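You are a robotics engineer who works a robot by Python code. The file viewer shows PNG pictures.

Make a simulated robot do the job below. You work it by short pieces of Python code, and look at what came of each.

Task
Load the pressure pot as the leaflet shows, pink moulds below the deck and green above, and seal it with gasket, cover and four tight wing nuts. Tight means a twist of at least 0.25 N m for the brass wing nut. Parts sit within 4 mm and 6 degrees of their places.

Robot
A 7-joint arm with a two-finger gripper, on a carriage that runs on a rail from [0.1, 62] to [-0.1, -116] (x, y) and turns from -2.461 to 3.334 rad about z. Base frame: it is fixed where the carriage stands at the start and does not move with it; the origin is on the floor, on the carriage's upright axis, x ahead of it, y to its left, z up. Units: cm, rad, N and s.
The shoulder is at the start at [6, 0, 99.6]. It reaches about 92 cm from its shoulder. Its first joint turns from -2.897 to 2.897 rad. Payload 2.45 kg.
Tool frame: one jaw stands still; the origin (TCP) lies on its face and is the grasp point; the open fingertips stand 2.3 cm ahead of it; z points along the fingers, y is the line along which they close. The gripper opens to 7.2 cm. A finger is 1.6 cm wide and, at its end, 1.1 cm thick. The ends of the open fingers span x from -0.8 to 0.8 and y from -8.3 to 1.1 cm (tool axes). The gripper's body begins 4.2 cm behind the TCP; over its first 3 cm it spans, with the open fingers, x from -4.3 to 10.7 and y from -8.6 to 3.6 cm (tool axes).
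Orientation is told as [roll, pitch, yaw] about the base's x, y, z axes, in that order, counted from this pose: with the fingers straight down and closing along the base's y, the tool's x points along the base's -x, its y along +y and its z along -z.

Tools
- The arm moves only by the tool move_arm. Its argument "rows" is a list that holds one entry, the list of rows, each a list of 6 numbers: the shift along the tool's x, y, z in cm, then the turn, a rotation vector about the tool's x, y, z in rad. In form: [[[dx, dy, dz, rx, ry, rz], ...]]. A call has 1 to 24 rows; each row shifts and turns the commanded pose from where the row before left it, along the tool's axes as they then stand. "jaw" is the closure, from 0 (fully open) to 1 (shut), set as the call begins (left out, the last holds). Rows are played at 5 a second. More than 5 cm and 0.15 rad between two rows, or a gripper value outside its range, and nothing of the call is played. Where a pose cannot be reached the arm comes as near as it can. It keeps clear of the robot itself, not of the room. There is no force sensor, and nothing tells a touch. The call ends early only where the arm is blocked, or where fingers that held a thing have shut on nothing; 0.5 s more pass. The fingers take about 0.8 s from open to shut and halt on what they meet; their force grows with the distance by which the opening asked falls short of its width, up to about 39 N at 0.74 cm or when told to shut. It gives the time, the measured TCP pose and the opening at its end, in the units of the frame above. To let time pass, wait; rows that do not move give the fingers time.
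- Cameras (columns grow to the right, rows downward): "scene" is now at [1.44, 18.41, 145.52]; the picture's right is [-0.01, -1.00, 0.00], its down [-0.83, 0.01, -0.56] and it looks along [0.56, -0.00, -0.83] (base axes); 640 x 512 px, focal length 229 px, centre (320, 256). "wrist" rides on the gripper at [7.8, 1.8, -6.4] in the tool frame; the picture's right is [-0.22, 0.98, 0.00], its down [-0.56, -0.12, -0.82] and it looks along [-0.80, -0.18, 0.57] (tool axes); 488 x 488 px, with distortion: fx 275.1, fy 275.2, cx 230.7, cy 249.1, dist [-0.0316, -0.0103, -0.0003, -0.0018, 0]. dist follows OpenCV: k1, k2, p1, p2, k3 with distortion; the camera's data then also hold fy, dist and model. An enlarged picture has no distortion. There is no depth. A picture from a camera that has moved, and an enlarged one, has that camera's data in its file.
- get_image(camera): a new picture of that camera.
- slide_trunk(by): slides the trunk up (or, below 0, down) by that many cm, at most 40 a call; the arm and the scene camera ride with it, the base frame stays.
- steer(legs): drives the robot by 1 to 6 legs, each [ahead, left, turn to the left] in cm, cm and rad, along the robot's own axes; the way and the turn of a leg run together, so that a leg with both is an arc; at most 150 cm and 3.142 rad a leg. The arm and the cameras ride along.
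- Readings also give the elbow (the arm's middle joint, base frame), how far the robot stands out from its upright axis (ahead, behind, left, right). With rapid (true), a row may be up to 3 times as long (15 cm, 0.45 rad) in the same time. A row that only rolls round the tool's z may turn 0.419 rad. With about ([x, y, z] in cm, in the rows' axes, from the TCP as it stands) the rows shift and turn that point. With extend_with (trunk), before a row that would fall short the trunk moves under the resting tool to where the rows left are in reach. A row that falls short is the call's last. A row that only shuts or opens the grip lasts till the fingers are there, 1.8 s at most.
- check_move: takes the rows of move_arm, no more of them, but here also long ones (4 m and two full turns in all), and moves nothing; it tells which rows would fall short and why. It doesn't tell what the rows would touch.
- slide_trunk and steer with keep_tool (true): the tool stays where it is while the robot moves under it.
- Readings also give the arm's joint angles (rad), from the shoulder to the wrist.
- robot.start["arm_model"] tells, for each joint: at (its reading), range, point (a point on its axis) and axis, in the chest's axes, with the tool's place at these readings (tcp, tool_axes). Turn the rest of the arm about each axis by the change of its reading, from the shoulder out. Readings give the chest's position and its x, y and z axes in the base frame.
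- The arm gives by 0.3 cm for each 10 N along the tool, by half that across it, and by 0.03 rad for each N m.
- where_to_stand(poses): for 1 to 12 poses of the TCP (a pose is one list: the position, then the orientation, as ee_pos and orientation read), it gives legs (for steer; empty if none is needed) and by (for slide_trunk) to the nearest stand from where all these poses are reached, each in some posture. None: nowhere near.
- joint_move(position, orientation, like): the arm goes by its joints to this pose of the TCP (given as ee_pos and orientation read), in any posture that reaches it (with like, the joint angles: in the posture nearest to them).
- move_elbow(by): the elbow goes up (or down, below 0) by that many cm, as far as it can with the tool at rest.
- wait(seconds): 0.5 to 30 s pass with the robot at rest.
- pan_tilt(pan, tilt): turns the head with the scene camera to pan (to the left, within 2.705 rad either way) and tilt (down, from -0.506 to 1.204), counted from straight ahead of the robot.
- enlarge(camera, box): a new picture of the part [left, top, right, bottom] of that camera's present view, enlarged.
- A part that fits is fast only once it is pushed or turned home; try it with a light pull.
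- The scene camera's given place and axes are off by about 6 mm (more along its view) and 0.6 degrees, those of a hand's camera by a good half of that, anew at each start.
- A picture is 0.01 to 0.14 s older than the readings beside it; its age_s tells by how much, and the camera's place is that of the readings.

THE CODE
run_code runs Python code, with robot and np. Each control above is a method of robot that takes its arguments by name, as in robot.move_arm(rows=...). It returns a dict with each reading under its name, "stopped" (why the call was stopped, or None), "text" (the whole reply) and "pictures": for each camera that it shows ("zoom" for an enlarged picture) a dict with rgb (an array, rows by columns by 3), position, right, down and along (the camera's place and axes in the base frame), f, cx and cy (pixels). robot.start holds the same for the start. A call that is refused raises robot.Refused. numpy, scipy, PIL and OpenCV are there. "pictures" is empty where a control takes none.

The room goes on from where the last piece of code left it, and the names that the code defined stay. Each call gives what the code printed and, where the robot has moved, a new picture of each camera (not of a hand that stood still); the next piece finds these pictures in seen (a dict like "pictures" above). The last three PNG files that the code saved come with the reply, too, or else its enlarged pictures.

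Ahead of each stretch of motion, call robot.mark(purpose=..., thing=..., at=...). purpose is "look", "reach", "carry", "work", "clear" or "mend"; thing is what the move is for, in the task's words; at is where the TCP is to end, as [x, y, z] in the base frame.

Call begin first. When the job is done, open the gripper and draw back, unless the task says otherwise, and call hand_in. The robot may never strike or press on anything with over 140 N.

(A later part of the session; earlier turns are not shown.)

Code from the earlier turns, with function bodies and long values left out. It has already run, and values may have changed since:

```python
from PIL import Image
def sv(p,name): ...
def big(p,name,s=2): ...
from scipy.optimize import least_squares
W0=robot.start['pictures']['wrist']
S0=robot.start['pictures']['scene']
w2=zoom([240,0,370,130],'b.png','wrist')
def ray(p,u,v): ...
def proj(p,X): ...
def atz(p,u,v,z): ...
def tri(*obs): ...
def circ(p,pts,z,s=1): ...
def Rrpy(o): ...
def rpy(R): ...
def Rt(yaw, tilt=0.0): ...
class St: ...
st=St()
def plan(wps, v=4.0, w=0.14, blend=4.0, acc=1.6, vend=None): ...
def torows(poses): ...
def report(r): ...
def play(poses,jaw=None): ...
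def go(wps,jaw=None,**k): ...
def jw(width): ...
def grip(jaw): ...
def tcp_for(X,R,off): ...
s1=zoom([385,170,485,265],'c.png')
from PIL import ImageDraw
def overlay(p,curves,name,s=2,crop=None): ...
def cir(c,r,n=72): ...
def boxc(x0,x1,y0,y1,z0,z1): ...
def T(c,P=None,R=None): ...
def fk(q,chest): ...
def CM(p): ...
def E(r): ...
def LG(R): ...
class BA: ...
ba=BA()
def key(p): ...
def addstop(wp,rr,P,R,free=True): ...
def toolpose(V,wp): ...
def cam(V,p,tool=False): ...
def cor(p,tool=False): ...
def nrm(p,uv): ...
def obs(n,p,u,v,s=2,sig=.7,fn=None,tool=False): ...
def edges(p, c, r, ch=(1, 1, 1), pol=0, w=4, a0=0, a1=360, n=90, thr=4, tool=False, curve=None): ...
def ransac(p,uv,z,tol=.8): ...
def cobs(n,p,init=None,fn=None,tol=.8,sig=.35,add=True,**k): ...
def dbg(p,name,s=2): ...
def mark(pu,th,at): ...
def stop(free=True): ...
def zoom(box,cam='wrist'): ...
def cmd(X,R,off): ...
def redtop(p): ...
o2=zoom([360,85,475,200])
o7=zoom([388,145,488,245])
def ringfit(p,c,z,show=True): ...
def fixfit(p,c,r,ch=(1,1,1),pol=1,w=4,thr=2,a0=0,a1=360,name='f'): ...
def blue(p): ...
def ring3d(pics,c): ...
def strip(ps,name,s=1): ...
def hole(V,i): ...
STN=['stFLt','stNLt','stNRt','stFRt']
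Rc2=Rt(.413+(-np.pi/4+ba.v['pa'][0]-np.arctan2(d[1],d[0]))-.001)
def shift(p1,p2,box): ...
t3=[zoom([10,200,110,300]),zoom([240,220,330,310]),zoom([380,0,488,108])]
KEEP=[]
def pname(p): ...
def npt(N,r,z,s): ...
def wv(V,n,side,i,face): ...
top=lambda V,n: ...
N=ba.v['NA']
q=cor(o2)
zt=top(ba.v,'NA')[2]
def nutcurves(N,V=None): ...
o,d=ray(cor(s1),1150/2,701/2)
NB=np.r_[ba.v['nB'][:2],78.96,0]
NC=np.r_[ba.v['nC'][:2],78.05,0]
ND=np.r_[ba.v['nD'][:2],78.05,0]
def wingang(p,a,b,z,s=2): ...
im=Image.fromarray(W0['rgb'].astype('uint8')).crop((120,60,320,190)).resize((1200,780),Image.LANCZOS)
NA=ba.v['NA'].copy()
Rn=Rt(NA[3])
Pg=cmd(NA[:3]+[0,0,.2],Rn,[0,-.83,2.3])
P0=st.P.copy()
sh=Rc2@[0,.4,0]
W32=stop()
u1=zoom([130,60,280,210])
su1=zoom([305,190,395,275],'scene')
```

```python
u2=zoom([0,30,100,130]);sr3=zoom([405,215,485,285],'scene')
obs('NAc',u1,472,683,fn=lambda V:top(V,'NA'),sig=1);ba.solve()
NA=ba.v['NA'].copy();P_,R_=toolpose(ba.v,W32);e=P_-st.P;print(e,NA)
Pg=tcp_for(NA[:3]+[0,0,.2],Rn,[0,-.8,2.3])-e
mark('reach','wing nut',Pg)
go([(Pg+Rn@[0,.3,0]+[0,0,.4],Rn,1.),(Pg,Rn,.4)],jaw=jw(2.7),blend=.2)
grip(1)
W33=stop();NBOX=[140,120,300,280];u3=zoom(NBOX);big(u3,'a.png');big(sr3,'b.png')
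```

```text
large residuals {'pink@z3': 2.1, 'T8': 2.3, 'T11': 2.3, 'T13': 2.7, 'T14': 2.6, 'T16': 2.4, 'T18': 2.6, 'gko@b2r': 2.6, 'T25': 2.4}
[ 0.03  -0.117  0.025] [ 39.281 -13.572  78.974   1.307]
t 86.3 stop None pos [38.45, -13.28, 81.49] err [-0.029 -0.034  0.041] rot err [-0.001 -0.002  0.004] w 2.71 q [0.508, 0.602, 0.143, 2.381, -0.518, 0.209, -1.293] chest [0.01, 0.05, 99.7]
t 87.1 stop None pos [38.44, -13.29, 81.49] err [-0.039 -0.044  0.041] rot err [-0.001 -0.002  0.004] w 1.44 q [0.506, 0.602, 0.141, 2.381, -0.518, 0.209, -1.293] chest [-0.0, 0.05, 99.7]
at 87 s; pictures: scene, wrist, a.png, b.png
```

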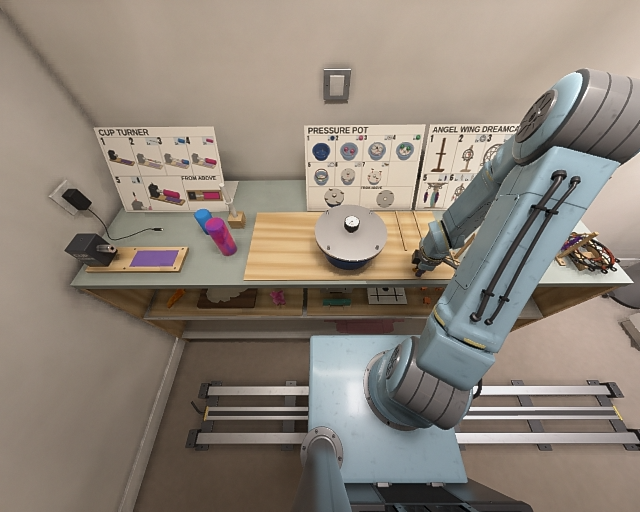

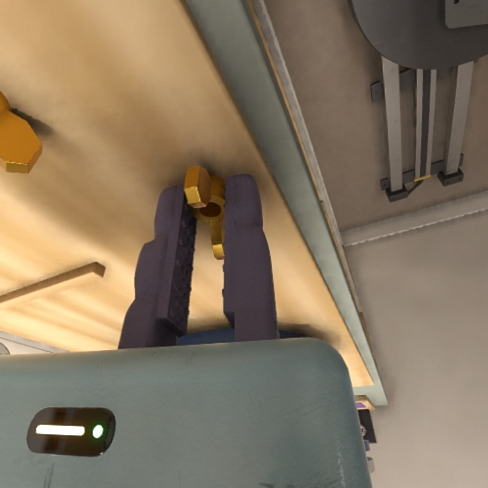

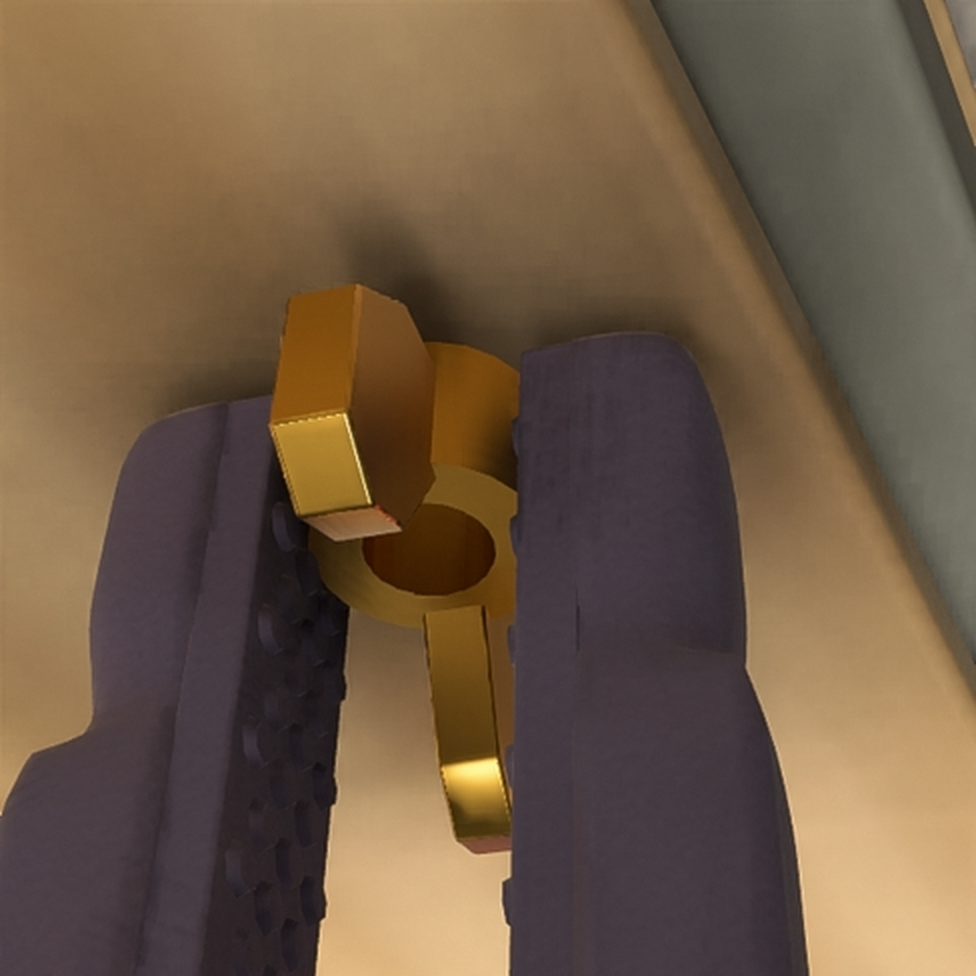

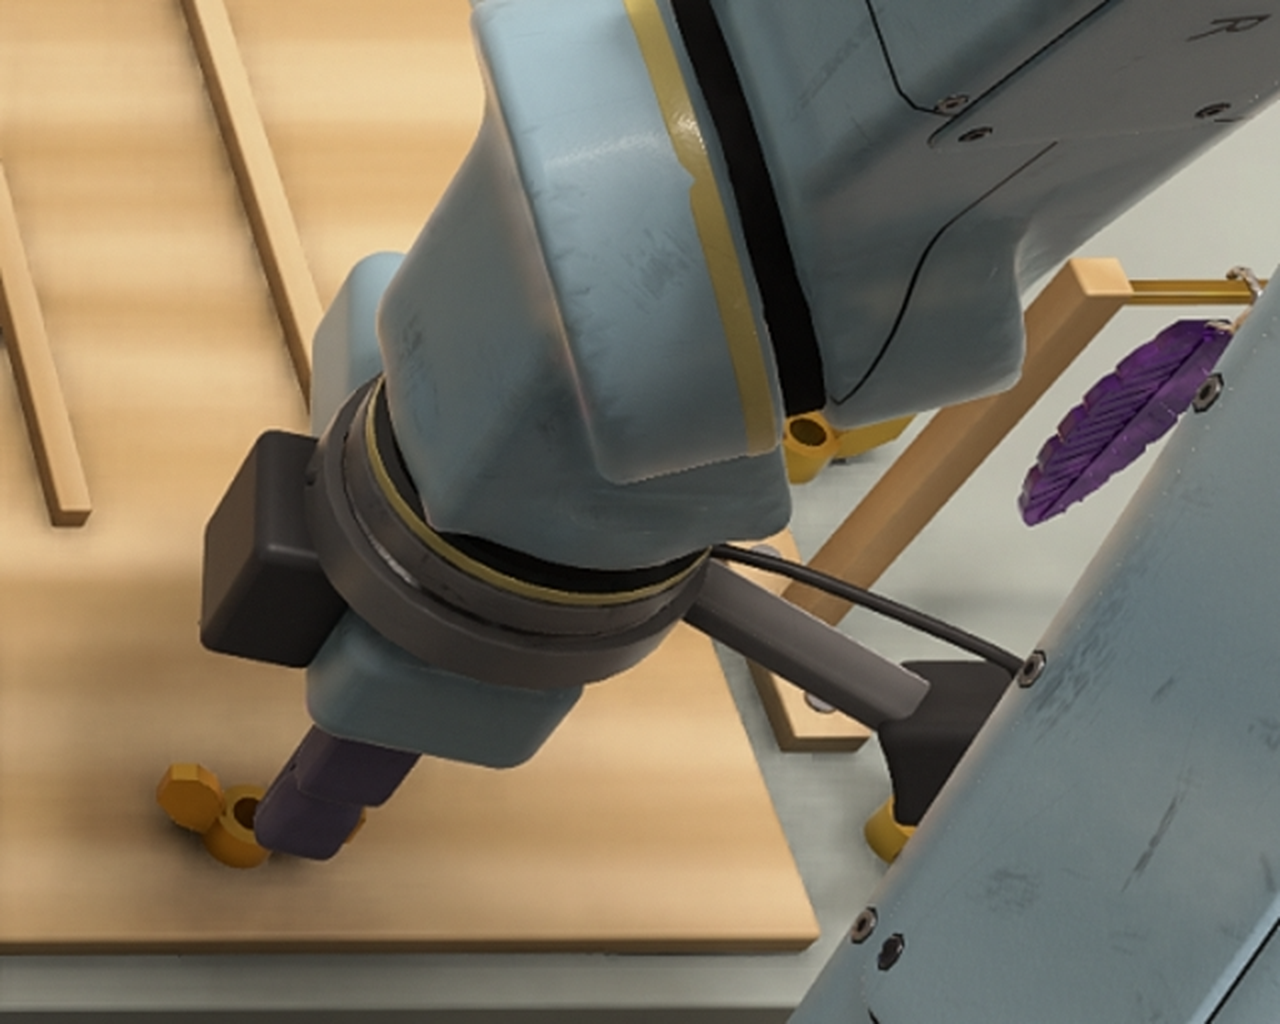

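```python
def nutmodel(k):
    w=ba.v['wp'].reshape(-1,2);g=ba.v['ng']
    if k=='c': return np.array([0,0,-g[2]])
    side,face,i=k;return np.array([side*w[i,0],face*g[3],-w[i,1]])
def nutfit(p,pts,s=2,tilt=.01,z=None):
    q=cor(p,tool=True);M_=np.array([nutmodel(k) for k in pts]);U=np.array(list(pts.values()))/s
    def f(x): return np.r_[(proj(q,M_@E(x[3:]).T+x[:3])-U).ravel()/1.,x[3:5]/tilt,[] if z is None else [(x[2]-z)/.04]]
    r=least_squares(f,[0,-.72,2.5,0,0,0]);print('nut in hand',r.x,'rms',np.sqrt((r.fun**2).mean()).round(2));return r.x
PT={(1,-1,1):(289,297),(1,-1,2):(271,423),(1,-1,3):(301,517),(1,-1,4):(337,542),(1,1,1):(360,284),(1,1,2):(347,409),(1,1,3):(373,505),(1,1,4):(403,530),(1,1,0):(403,303),
    (-1,-1,4):(441,767),(-1,-1,3):(456,840),(-1,-1,2):(474,855),(-1,1,4):(498,759),(-1,1,3):(510,833),'c':(429,550)}
nutfit(u3,PT,tilt=.1);P_,R_=toolpose(ba.v,W33);print(R_.T@(NA[:3]-P_));xn=nutfit(u3,PT,z=(R_.T@(NA[:3]-P_))[2])
hn=xn[:3];S_=ba.v['stNRt'];Rs=Rt(2.3)
Pp=cmd(S_,Rs,hn);mark('carry','wing nut',Pp)
ps=plan([(np.r_[st.P[:2],Pp[2]+2.5],Rt(1.6)),(Pp+[0,0,3],Rs),(Pp+[0,0,1.2],Rs,1.2)],blend=3)
print(robot.check_move(rows=[torows(ps)])['text'])
play(ps)
W34=stop();v1=zoom([140,90,300,250]);big(v1,'a.png');sv1=zoom([345,205,405,265],'scene');big(sv1,'b.png');print(st.last['text'])
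```

```text
nut in hand [-0.005 -0.701  2.536  0.001  0.001  0.008] rms 0.75
[ 0.057 -0.88   2.518]
nut in hand [ 0.    -0.7    2.532  0.001  0.001  0.008] rms 0.75
every row is in reach
t 90.1 stop None pos [40.77, 1.22, 94.84] err [ 0.046 -0.058 -0.159] rot err [0.004 0.001 0.002] w 1.44 q [0.627, 0.33, 0.78, 2.309, -0.583, 0.733, -2.044] chest [-0.0, 0.05, 99.68]
clock: 90.1
ee_pos: [40.77, 1.22, 94.84]
orientation: [-0.002, -0.004, 2.302]
width: 1.44
joint angles: [0.627, 0.33, 0.78, 2.309, -0.583, 0.733, -2.044]
elbow: [20.31, -7.21, 136.92]
joints allow a turn about the tool's z of: [6.283, -1.396]
trunk travel left (down, up): [-47.9, 11.1]
robot x, y, heading: [0.22, -0.08, -0.002]
stands out: [48.0, 22.8, 83.0, 137.0]
chest position: [-0.0, 0.05, 99.68]
chest axes: [[1.0, 0.0, 0.0], [0.0, 1.0, 0.0], [0.0, 0.0, 1.0]]
head pan, tilt: [-0.007, 0.976]
at 90 s; pictures: scene, wrist, a.png, b.png
```

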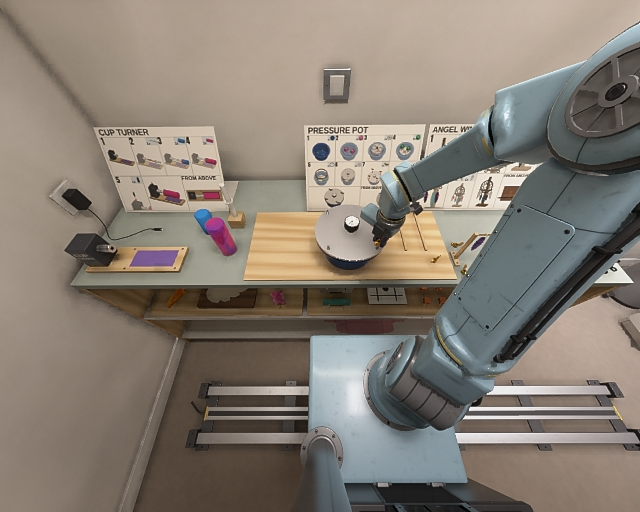

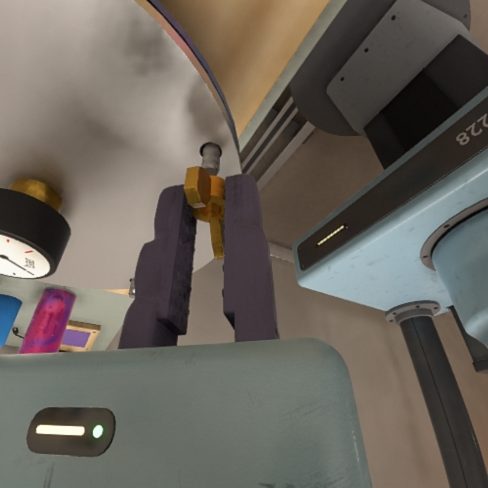

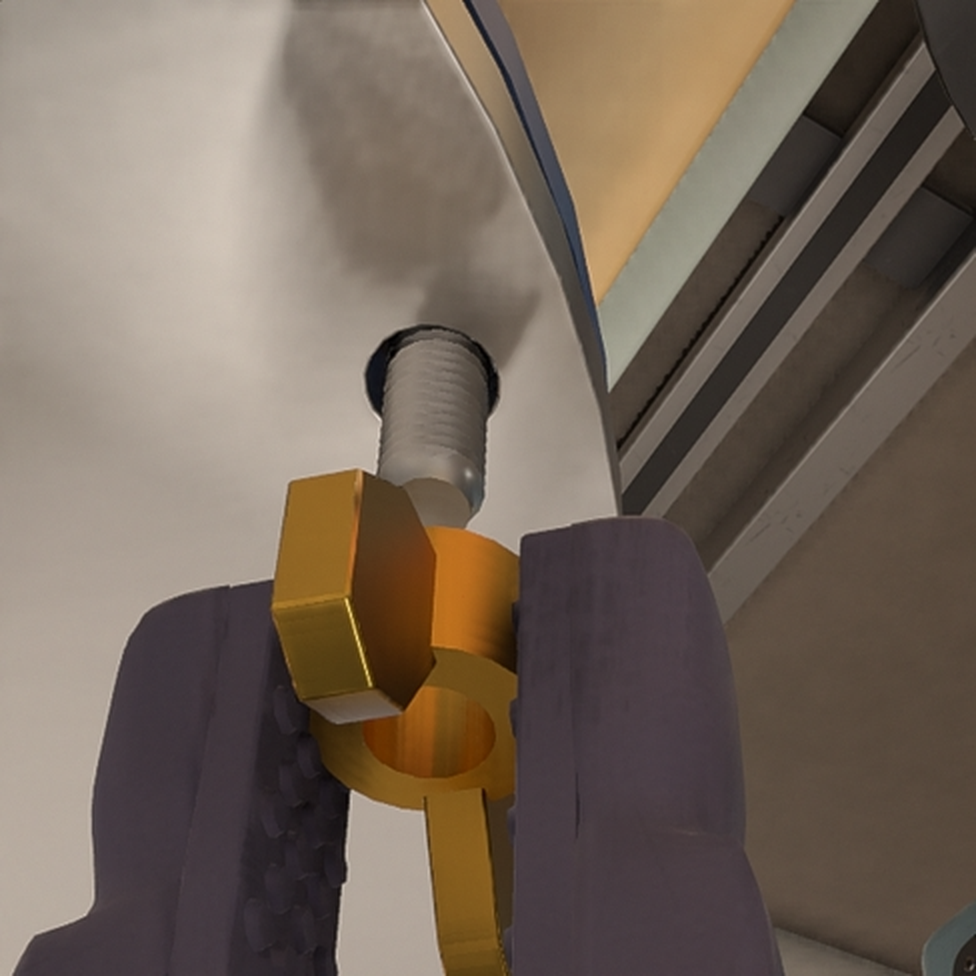

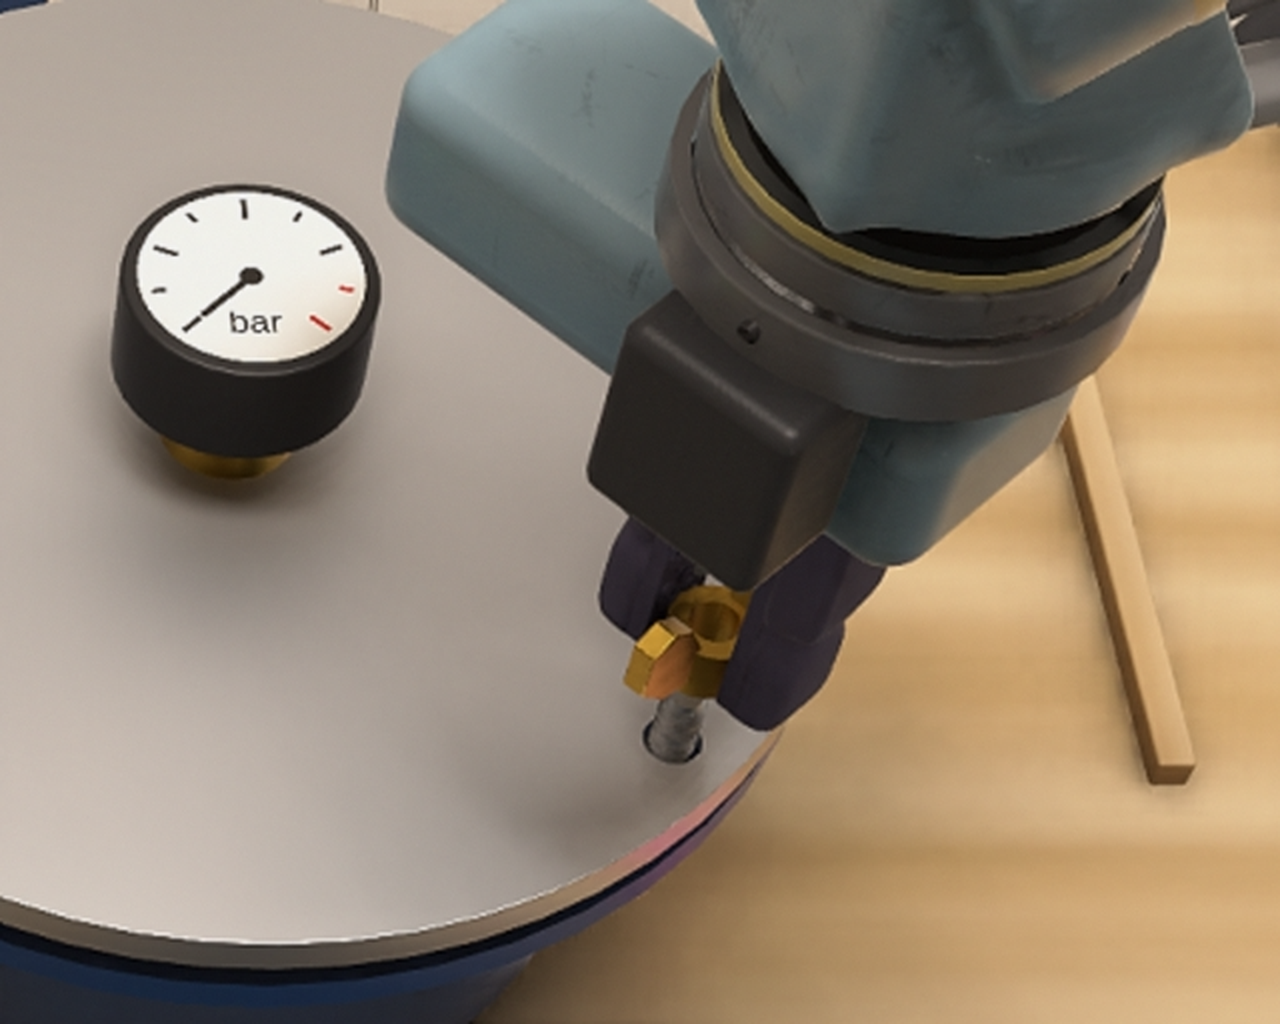

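```python
v2=zoom([0,220,150,330])
obs('stNRt',v1,431,509);ba.solve()
P_,R_=toolpose(ba.v,W34);X=P_+R_@hn;print('wrist: nut bottom - stud top',X-ba.v['stNRt'],P_-st.P)
q=cor(su1);ref=atz(q,972.5/2,671/2,ba.v['stNRt'][2]);print('scene stud',ref-ba.v['stNRt'],atz(q,667/2,376/2,93.8),atz(cor(sv1),251/2,275/2,93.8))
print('scene nut',atz(cor(sv1),713/2,621/2,X[2]+1.1)-ref)
Nw=np.r_[X,rpy(R_)[2]-xn[5]]
overlay(cor(sv1),nutcurves(Nw)+[cir(ba.v['stNRt'],.4),cir(np.r_[ba.v['stNRt'][:2],89.72],.4)],'a.png',s=8,crop=(2300,2200,3200,3100))
overlay(cor(v1),nutcurves(Nw)+[cir(ba.v['stNRt'],.31),cir(np.r_[ba.v['stNRt'][:2],89.72],.4),cir(np.r_[ba.v['stNRt'][:2],89.72],.51)],'b.png')
```

```text
large residuals {'pink@z3': 2.1, 'T8': 2.2, 'T11': 2.2, 'T13': 2.7, 'T14': 2.7, 'T16': 2.5, 'T18': 2.5, 'gko@b2r': 2.6, 'T25': 2.4, 'T34': 2.5}
wrist: nut bottom - stud top [-0.055 -0.078  1.158] [ 0.014 -0.146 -0.088]
scene stud [0.016 0.047 0.   ] [48.63   8.833 93.8  ] [48.637  8.859 93.8  ]
scene nut [-0.172  0.02   2.258]
at 90 s; pictures: a.png, b.png
```

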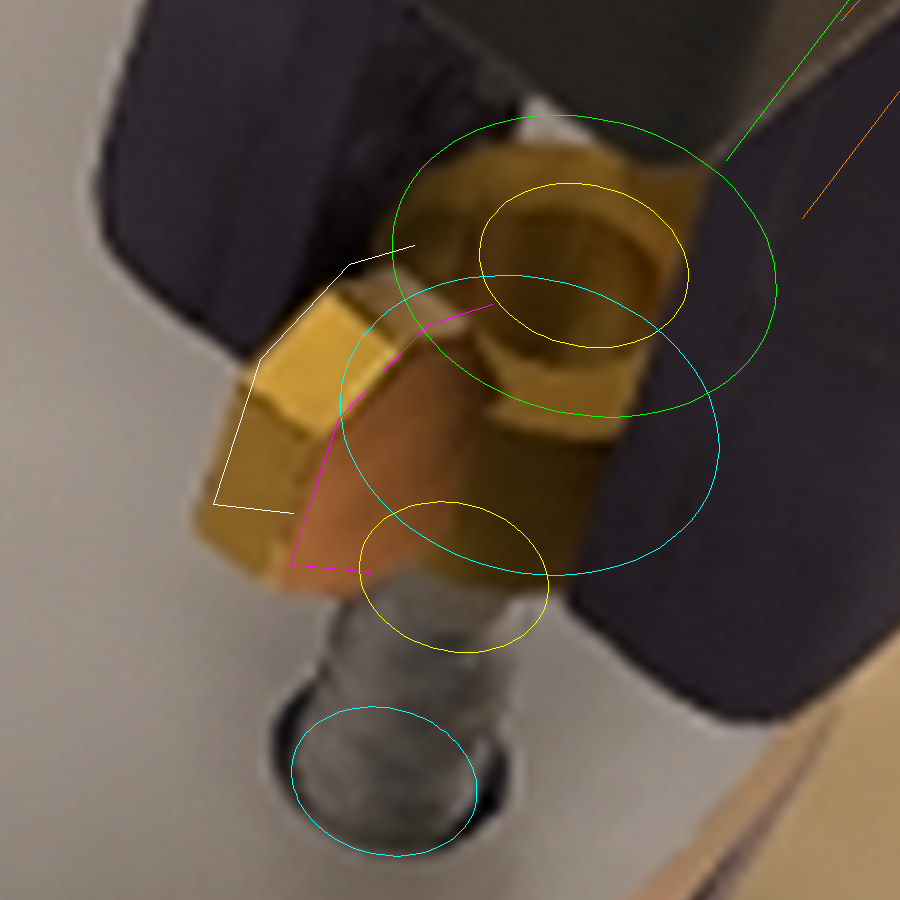

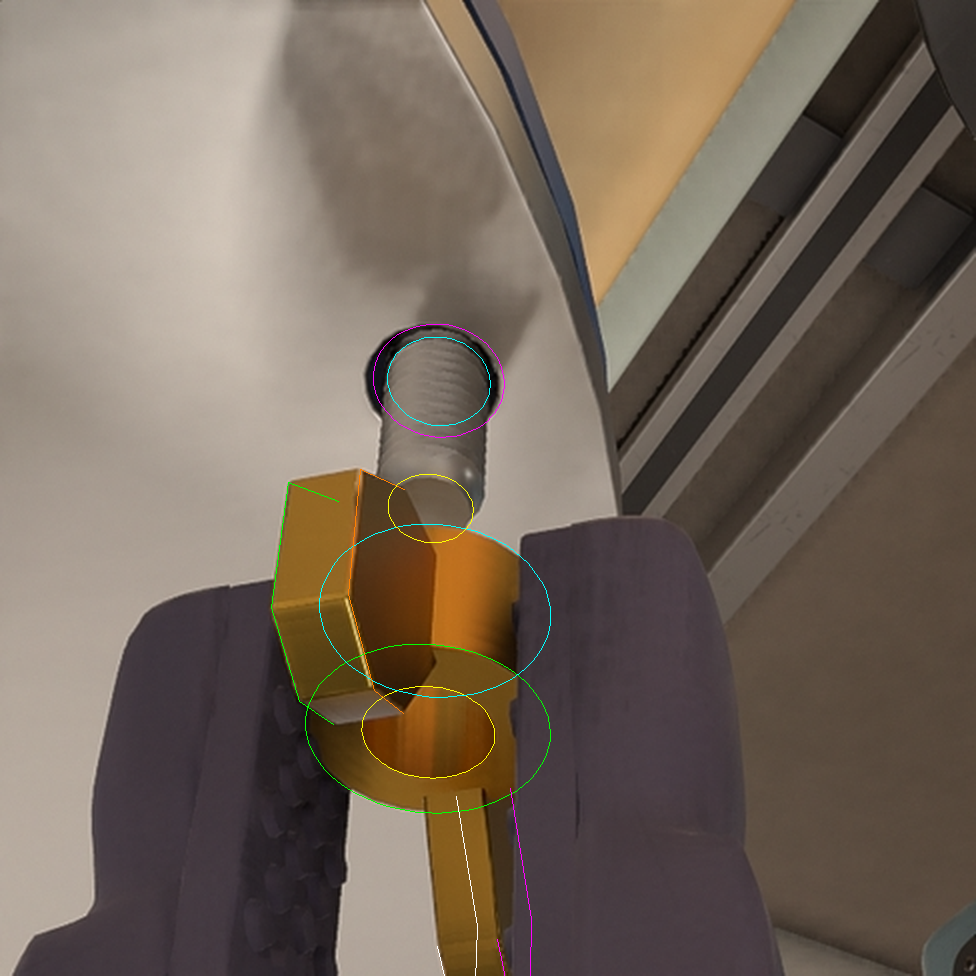

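```python
P0=st.P.copy();f0=fk(st.last['joint angles'],st.last['chest position'])[0]-st.P
def lag(): print('fk lag',fk(st.last['joint angles'],st.last['chest position'])[0]-st.P-f0)
go([(P0+[.095,.02,-.4],Rs,.4),(P0+[.095,.02,-1.5],Rs,.35)],blend=.15);lag()
W35=stop(False);v3=zoom([140,90,300,250]);big(v3,'a.png');sv2=zoom([345,205,405,265],'scene');big(sv2,'b.png');v4=zoom([0,220,150,330]);strip([v2,v4],'c.png',1.5)
print(W35['position']-W34['position'])
```

```text
t 91.4 stop None pos [40.93, 1.38, 93.44] err [ 0.111  0.082 -0.059] rot err [0.004 0.001 0.004] w 1.44 q [0.588, 0.363, 0.744, 2.321, -0.621, 0.689, -1.983] chest [-0.0, 0.04, 99.68]
fk lag [0.039 0.036 0.083]
[ 0.13  0.17 -1.45]
at 91 s; pictures: scene, wrist, a.png, b.png, c.png
```

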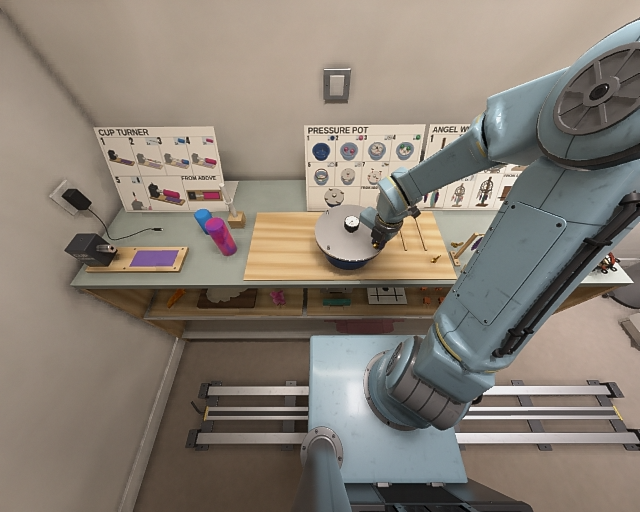

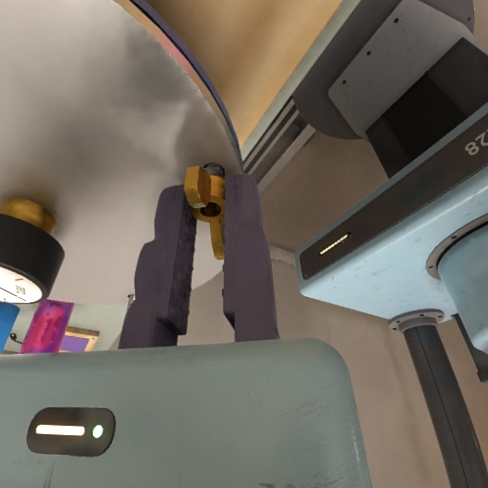

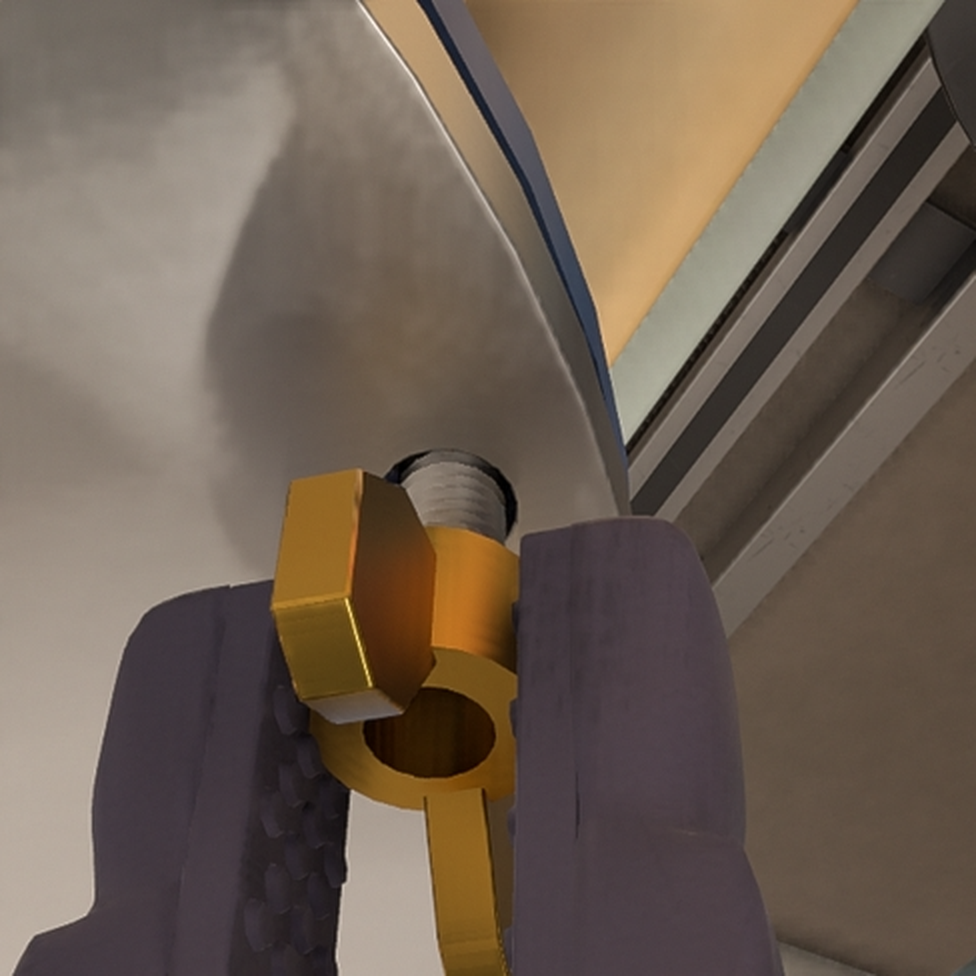

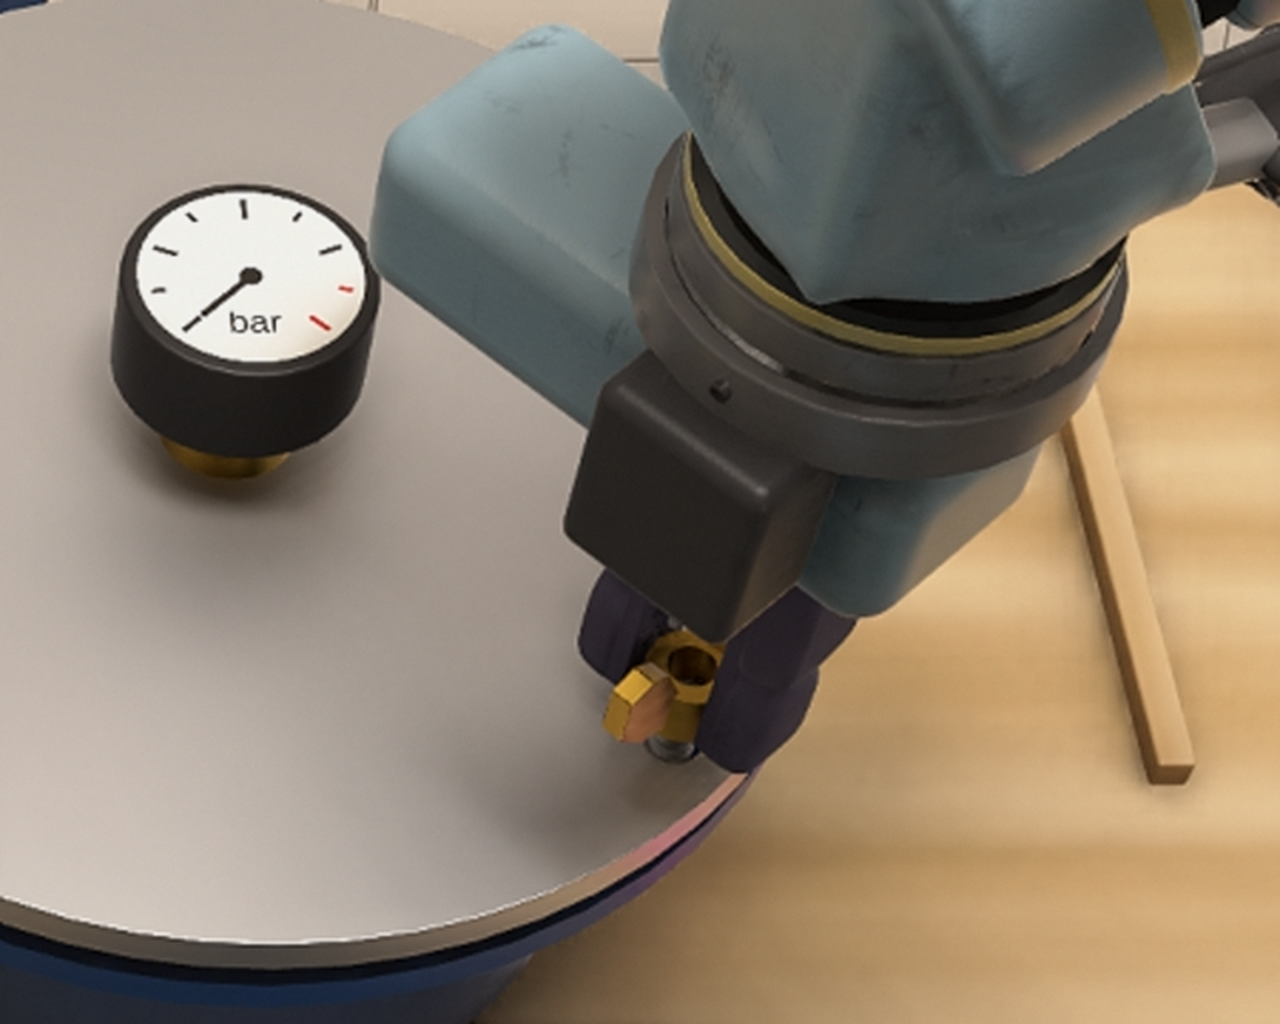

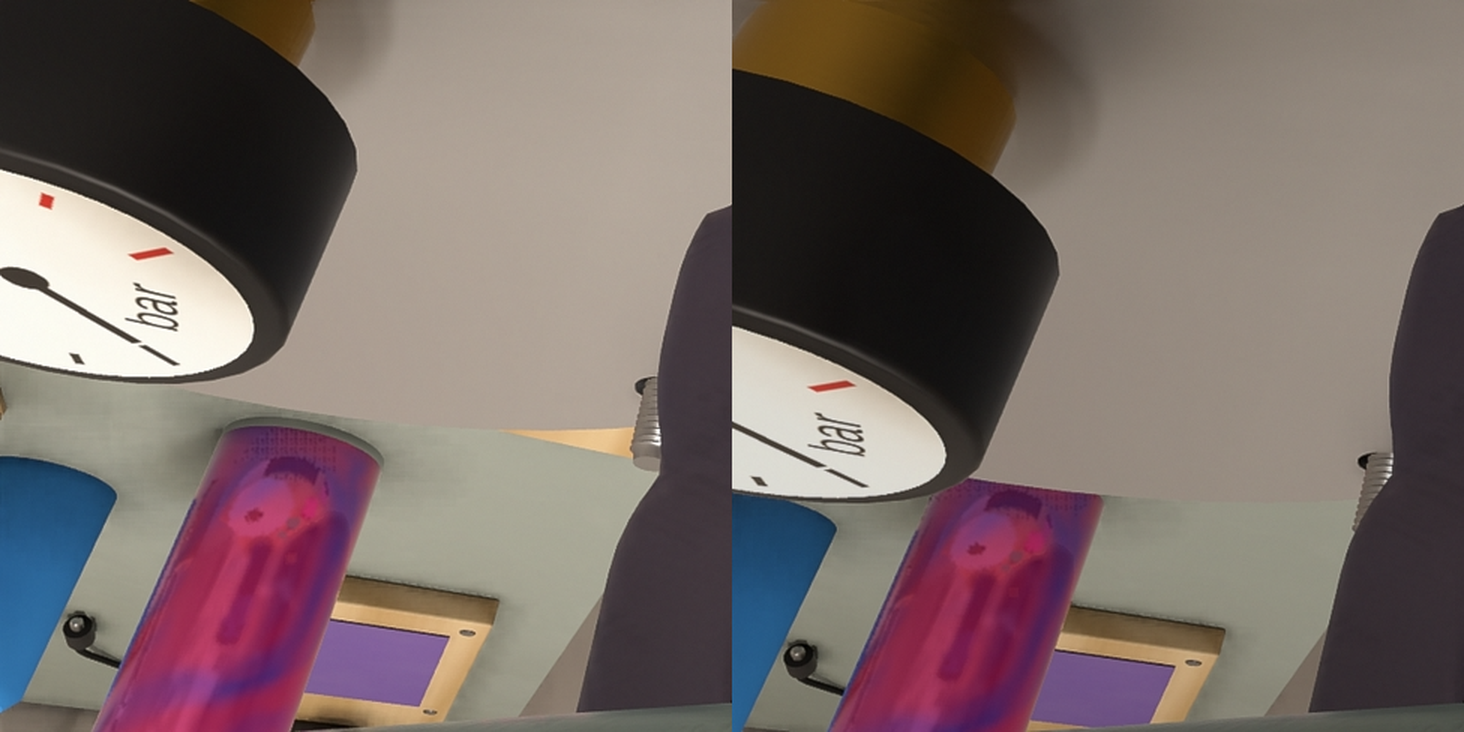

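```python
def zon(p,u,v,xy):
    o,d=ray(cor(p),u,v);t=((np.array(xy)-o[:2])@d[:2])/(d[:2]@d[:2]);X=o+d*t;return X-np.r_[xy,0]
ref=atz(cor(su1),972.5/2,671/2,ba.v['stNRt'][2])[:2]+[0,.02]
print(zon(sv1,713/2,621/2,ref-[.095,.02]),zon(sv2,692/2,665/2,ref))
Xr=atz(cor(v2),151/1.5,254/1.5,93.78);print(Xr)
q=dict(cor(v2));q.update({k:v4[k] for k in('f','cx','cy')})
for dz in (1.3,1.4,1.5): print(dz,proj(q,Xr+[-.095,-.02,dz])*1.5)
Xh=np.r_[atz(cor(v1),432/2,324/2,89.72)]
for dz in (1.3,1.4,1.5): print(dz,proj(cor(v1),Xh+[-.095,-.02,dz])*2)
print(robot.check_move(rows=[[[0,0,0.01,0,0,.4]]*3],about=[0,-.7,0])['text'])
```

```text
[-0.004 -0.011 93.384] [ 0.01   0.023 92.02 ]
[47.533  7.972 93.78 ]
1.3 [[102.504 371.933]]
1.4 [[ 97.596 381.484]]
1.5 [[ 92.64  391.129]]
1.3 [[437.44  436.263]]
1.4 [[436.862 445.209]]
1.5 [[436.279 454.244]]
every row is in reach
at 91 s; pictures: scene, wrist
```

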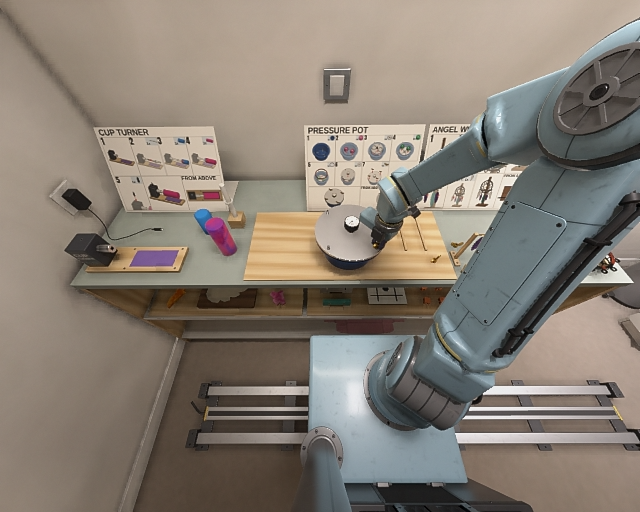

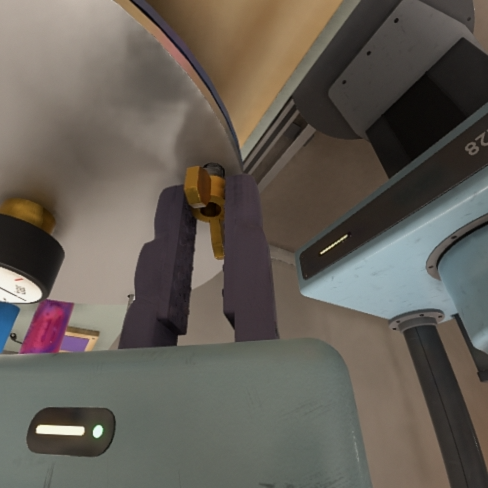

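```python
mark('work','wing nut',st.P+[0,0,-1.1])
go([(st.P+[0,0,-.25],Rs,.2)]);lag()
W36=stop(False);v5=zoom([140,90,300,250]);sv3=zoom([345,205,405,265],'scene');v6=zoom([0,220,150,330]);strip([v3,v5],'a.png',1.5)
print(W36['position']-W35['position'],shift(v4,v6,(20,230,120,320)),shift(sv2,sv3,(280,170,420,320)))
```

```text
t 92.1 stop None pos [40.95, 1.2, 93.28] err [ 0.131 -0.098  0.031] rot err [0.004 0.004 0.002] w 1.44 q [0.583, 0.37, 0.738, 2.321, -0.627, 0.686, -1.977] chest [-0.01, 0.04, 99.68]
fk lag [ 0.06  -0.011  0.09 ]
[ 0.13 -0.03 -0.18] [-3.521 16.298] [-0.599  3.078]
at 92 s; pictures: scene, wrist, a.png
```

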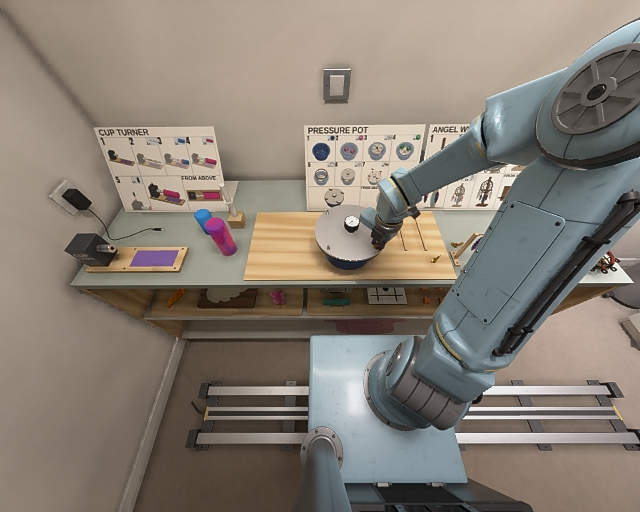

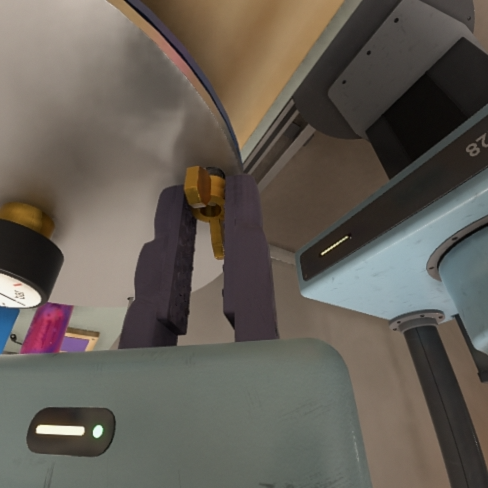

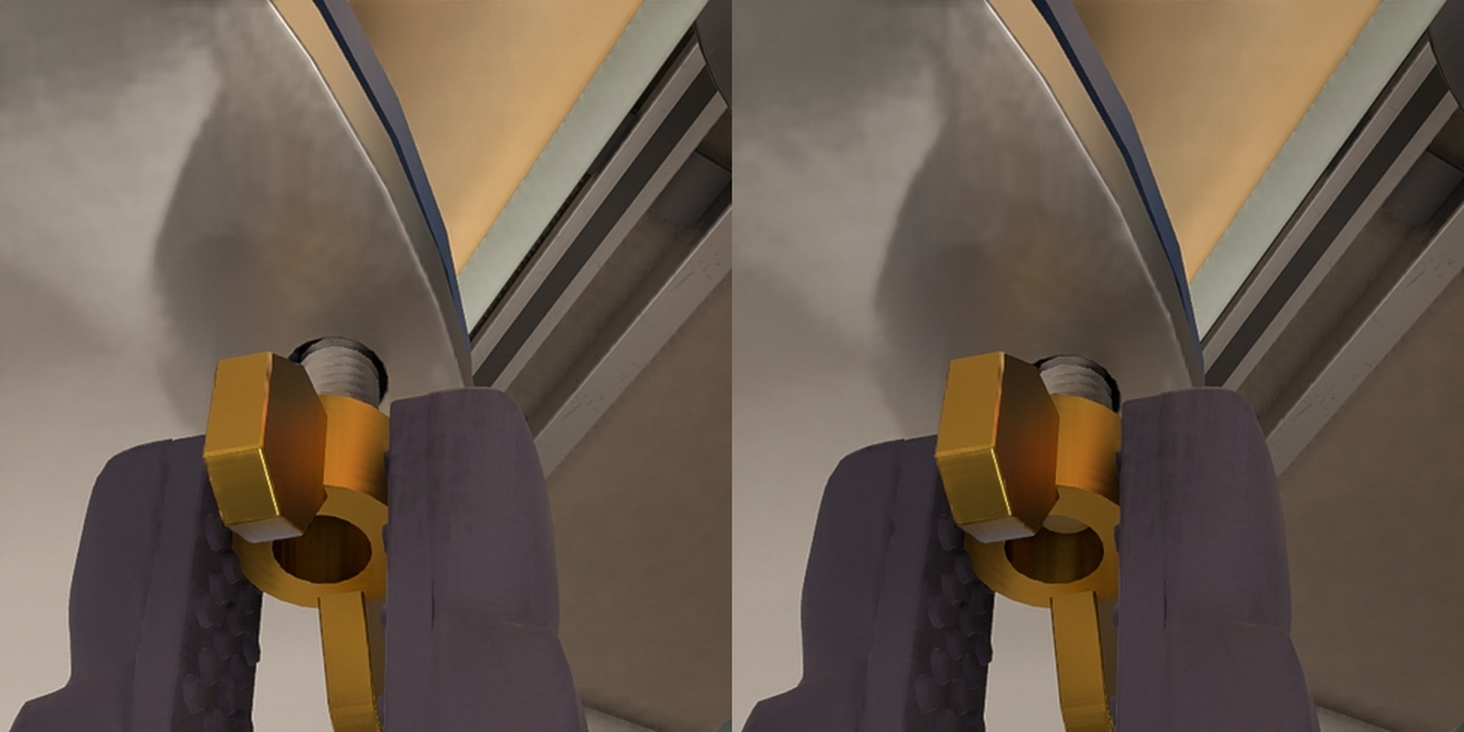

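```python
def depthview(name='a.png',hn_=None):
    p=zoom([170,165,255,250]);q=cor(p,tool=True);h=hn if hn_ is None else hn_
    im=Image.fromarray(np.clip(255*(p['rgb']/255.)**.7,0,255).astype('uint8')).resize((976,976),Image.LANCZOS);d=ImageDraw.Draw(im)
    for dep in np.arange(.6,1.81,.1):
        uv=proj(q,cir(h-[0,0,dep],.31))*2;u,v=uv[uv[:,1].argmax()];d.line([(u-8,v),(u+8,v)],fill='#00ff00');d.text((u+10,v-5),'%.1f'%dep,fill='#00ff00')
    im.save(name);return p
go([(st.P+[0,0,-.45],Rs,.25)]);lag()
v7=zoom([0,220,150,330]);dv=depthview()
```

```text
t 92.8 stop None pos [40.74, 1.3, 93.05] err [-0.079  0.002  0.251] rot err [0.004 0.004 0.002] w 1.44 q [0.574, 0.377, 0.73, 2.325, -0.635, 0.675, -1.962] chest [-0.08, -0.08, 99.55]
fk lag [-0.033 -0.083  0.075]
at 93 s; pictures: scene, wrist, a.png
```

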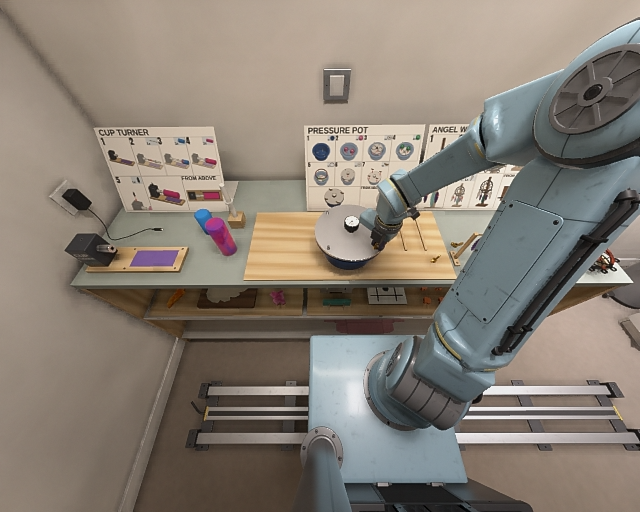

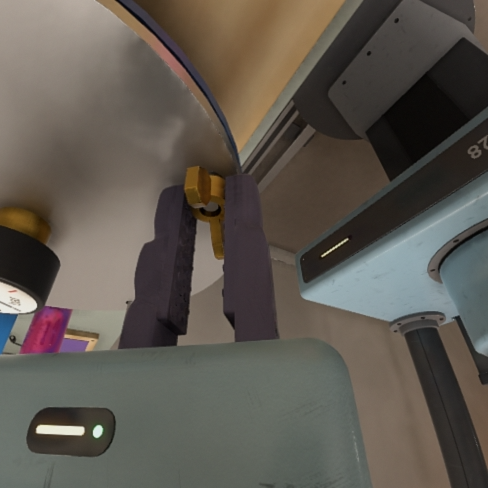

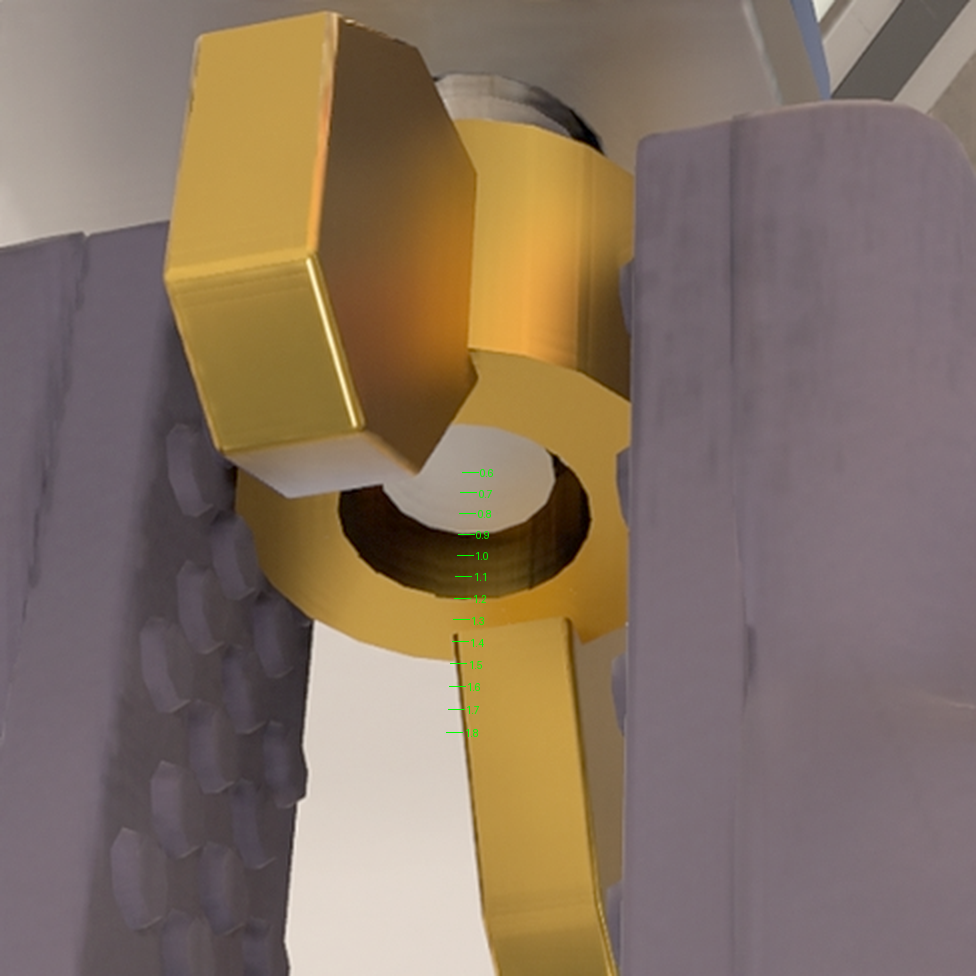

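```python
def prof(ang,wmax=.4,acc=.2):
    n=1
    while True:
        k=np.arange(n)+.5;v=np.minimum(np.minimum(k+.25,n-k+.25)*acc,wmax)
        if v.sum()>=abs(ang): return v/v.sum()*ang
        n+=1
def rowsplay(rows,about,jaw=None):
    kw={} if jaw is None else {'jaw':float(jaw)}
    rows=[[round(float(x),5) for x in r] for r in rows];ab=np.array(about,float)
    r=robot.move_arm(rows=[rows],about=[float(x) for x in ab],**kw)
    for d in rows:
        A=st.P+st.R@ab+st.R@d[:3];st.R=st.R@E(d[3:]);st.P=A-st.R@ab
    report(r)
    if r['stopped']: print(r['text']);raise RuntimeError('stopped')
    return r
def turn(ang,dz=0.,wmax=.4,jaw=None,about=None):
    v=prof(ang,wmax);return rowsplay([[0,0,dz*a/ang,0,0,a] for a in v],[hn[0],hn[1],0] if about is None else about,jaw)
turn(1.6,.03,wmax=.3);lag();dv=depthview()
```

```text
t 94.5 stop None pos [40.87, 2.22, 92.85] err [-0.02  -0.079  0.081] rot err [ 0.006 -0.003  0.   ] w 1.44 q [0.218, 0.311, 0.33, 2.328, -0.347, 0.609, -0.595] chest [-0.06, -0.04, 99.53]
fk lag [-0.16  -0.023  0.044]
at 95 s; pictures: scene, wrist, a.png
```

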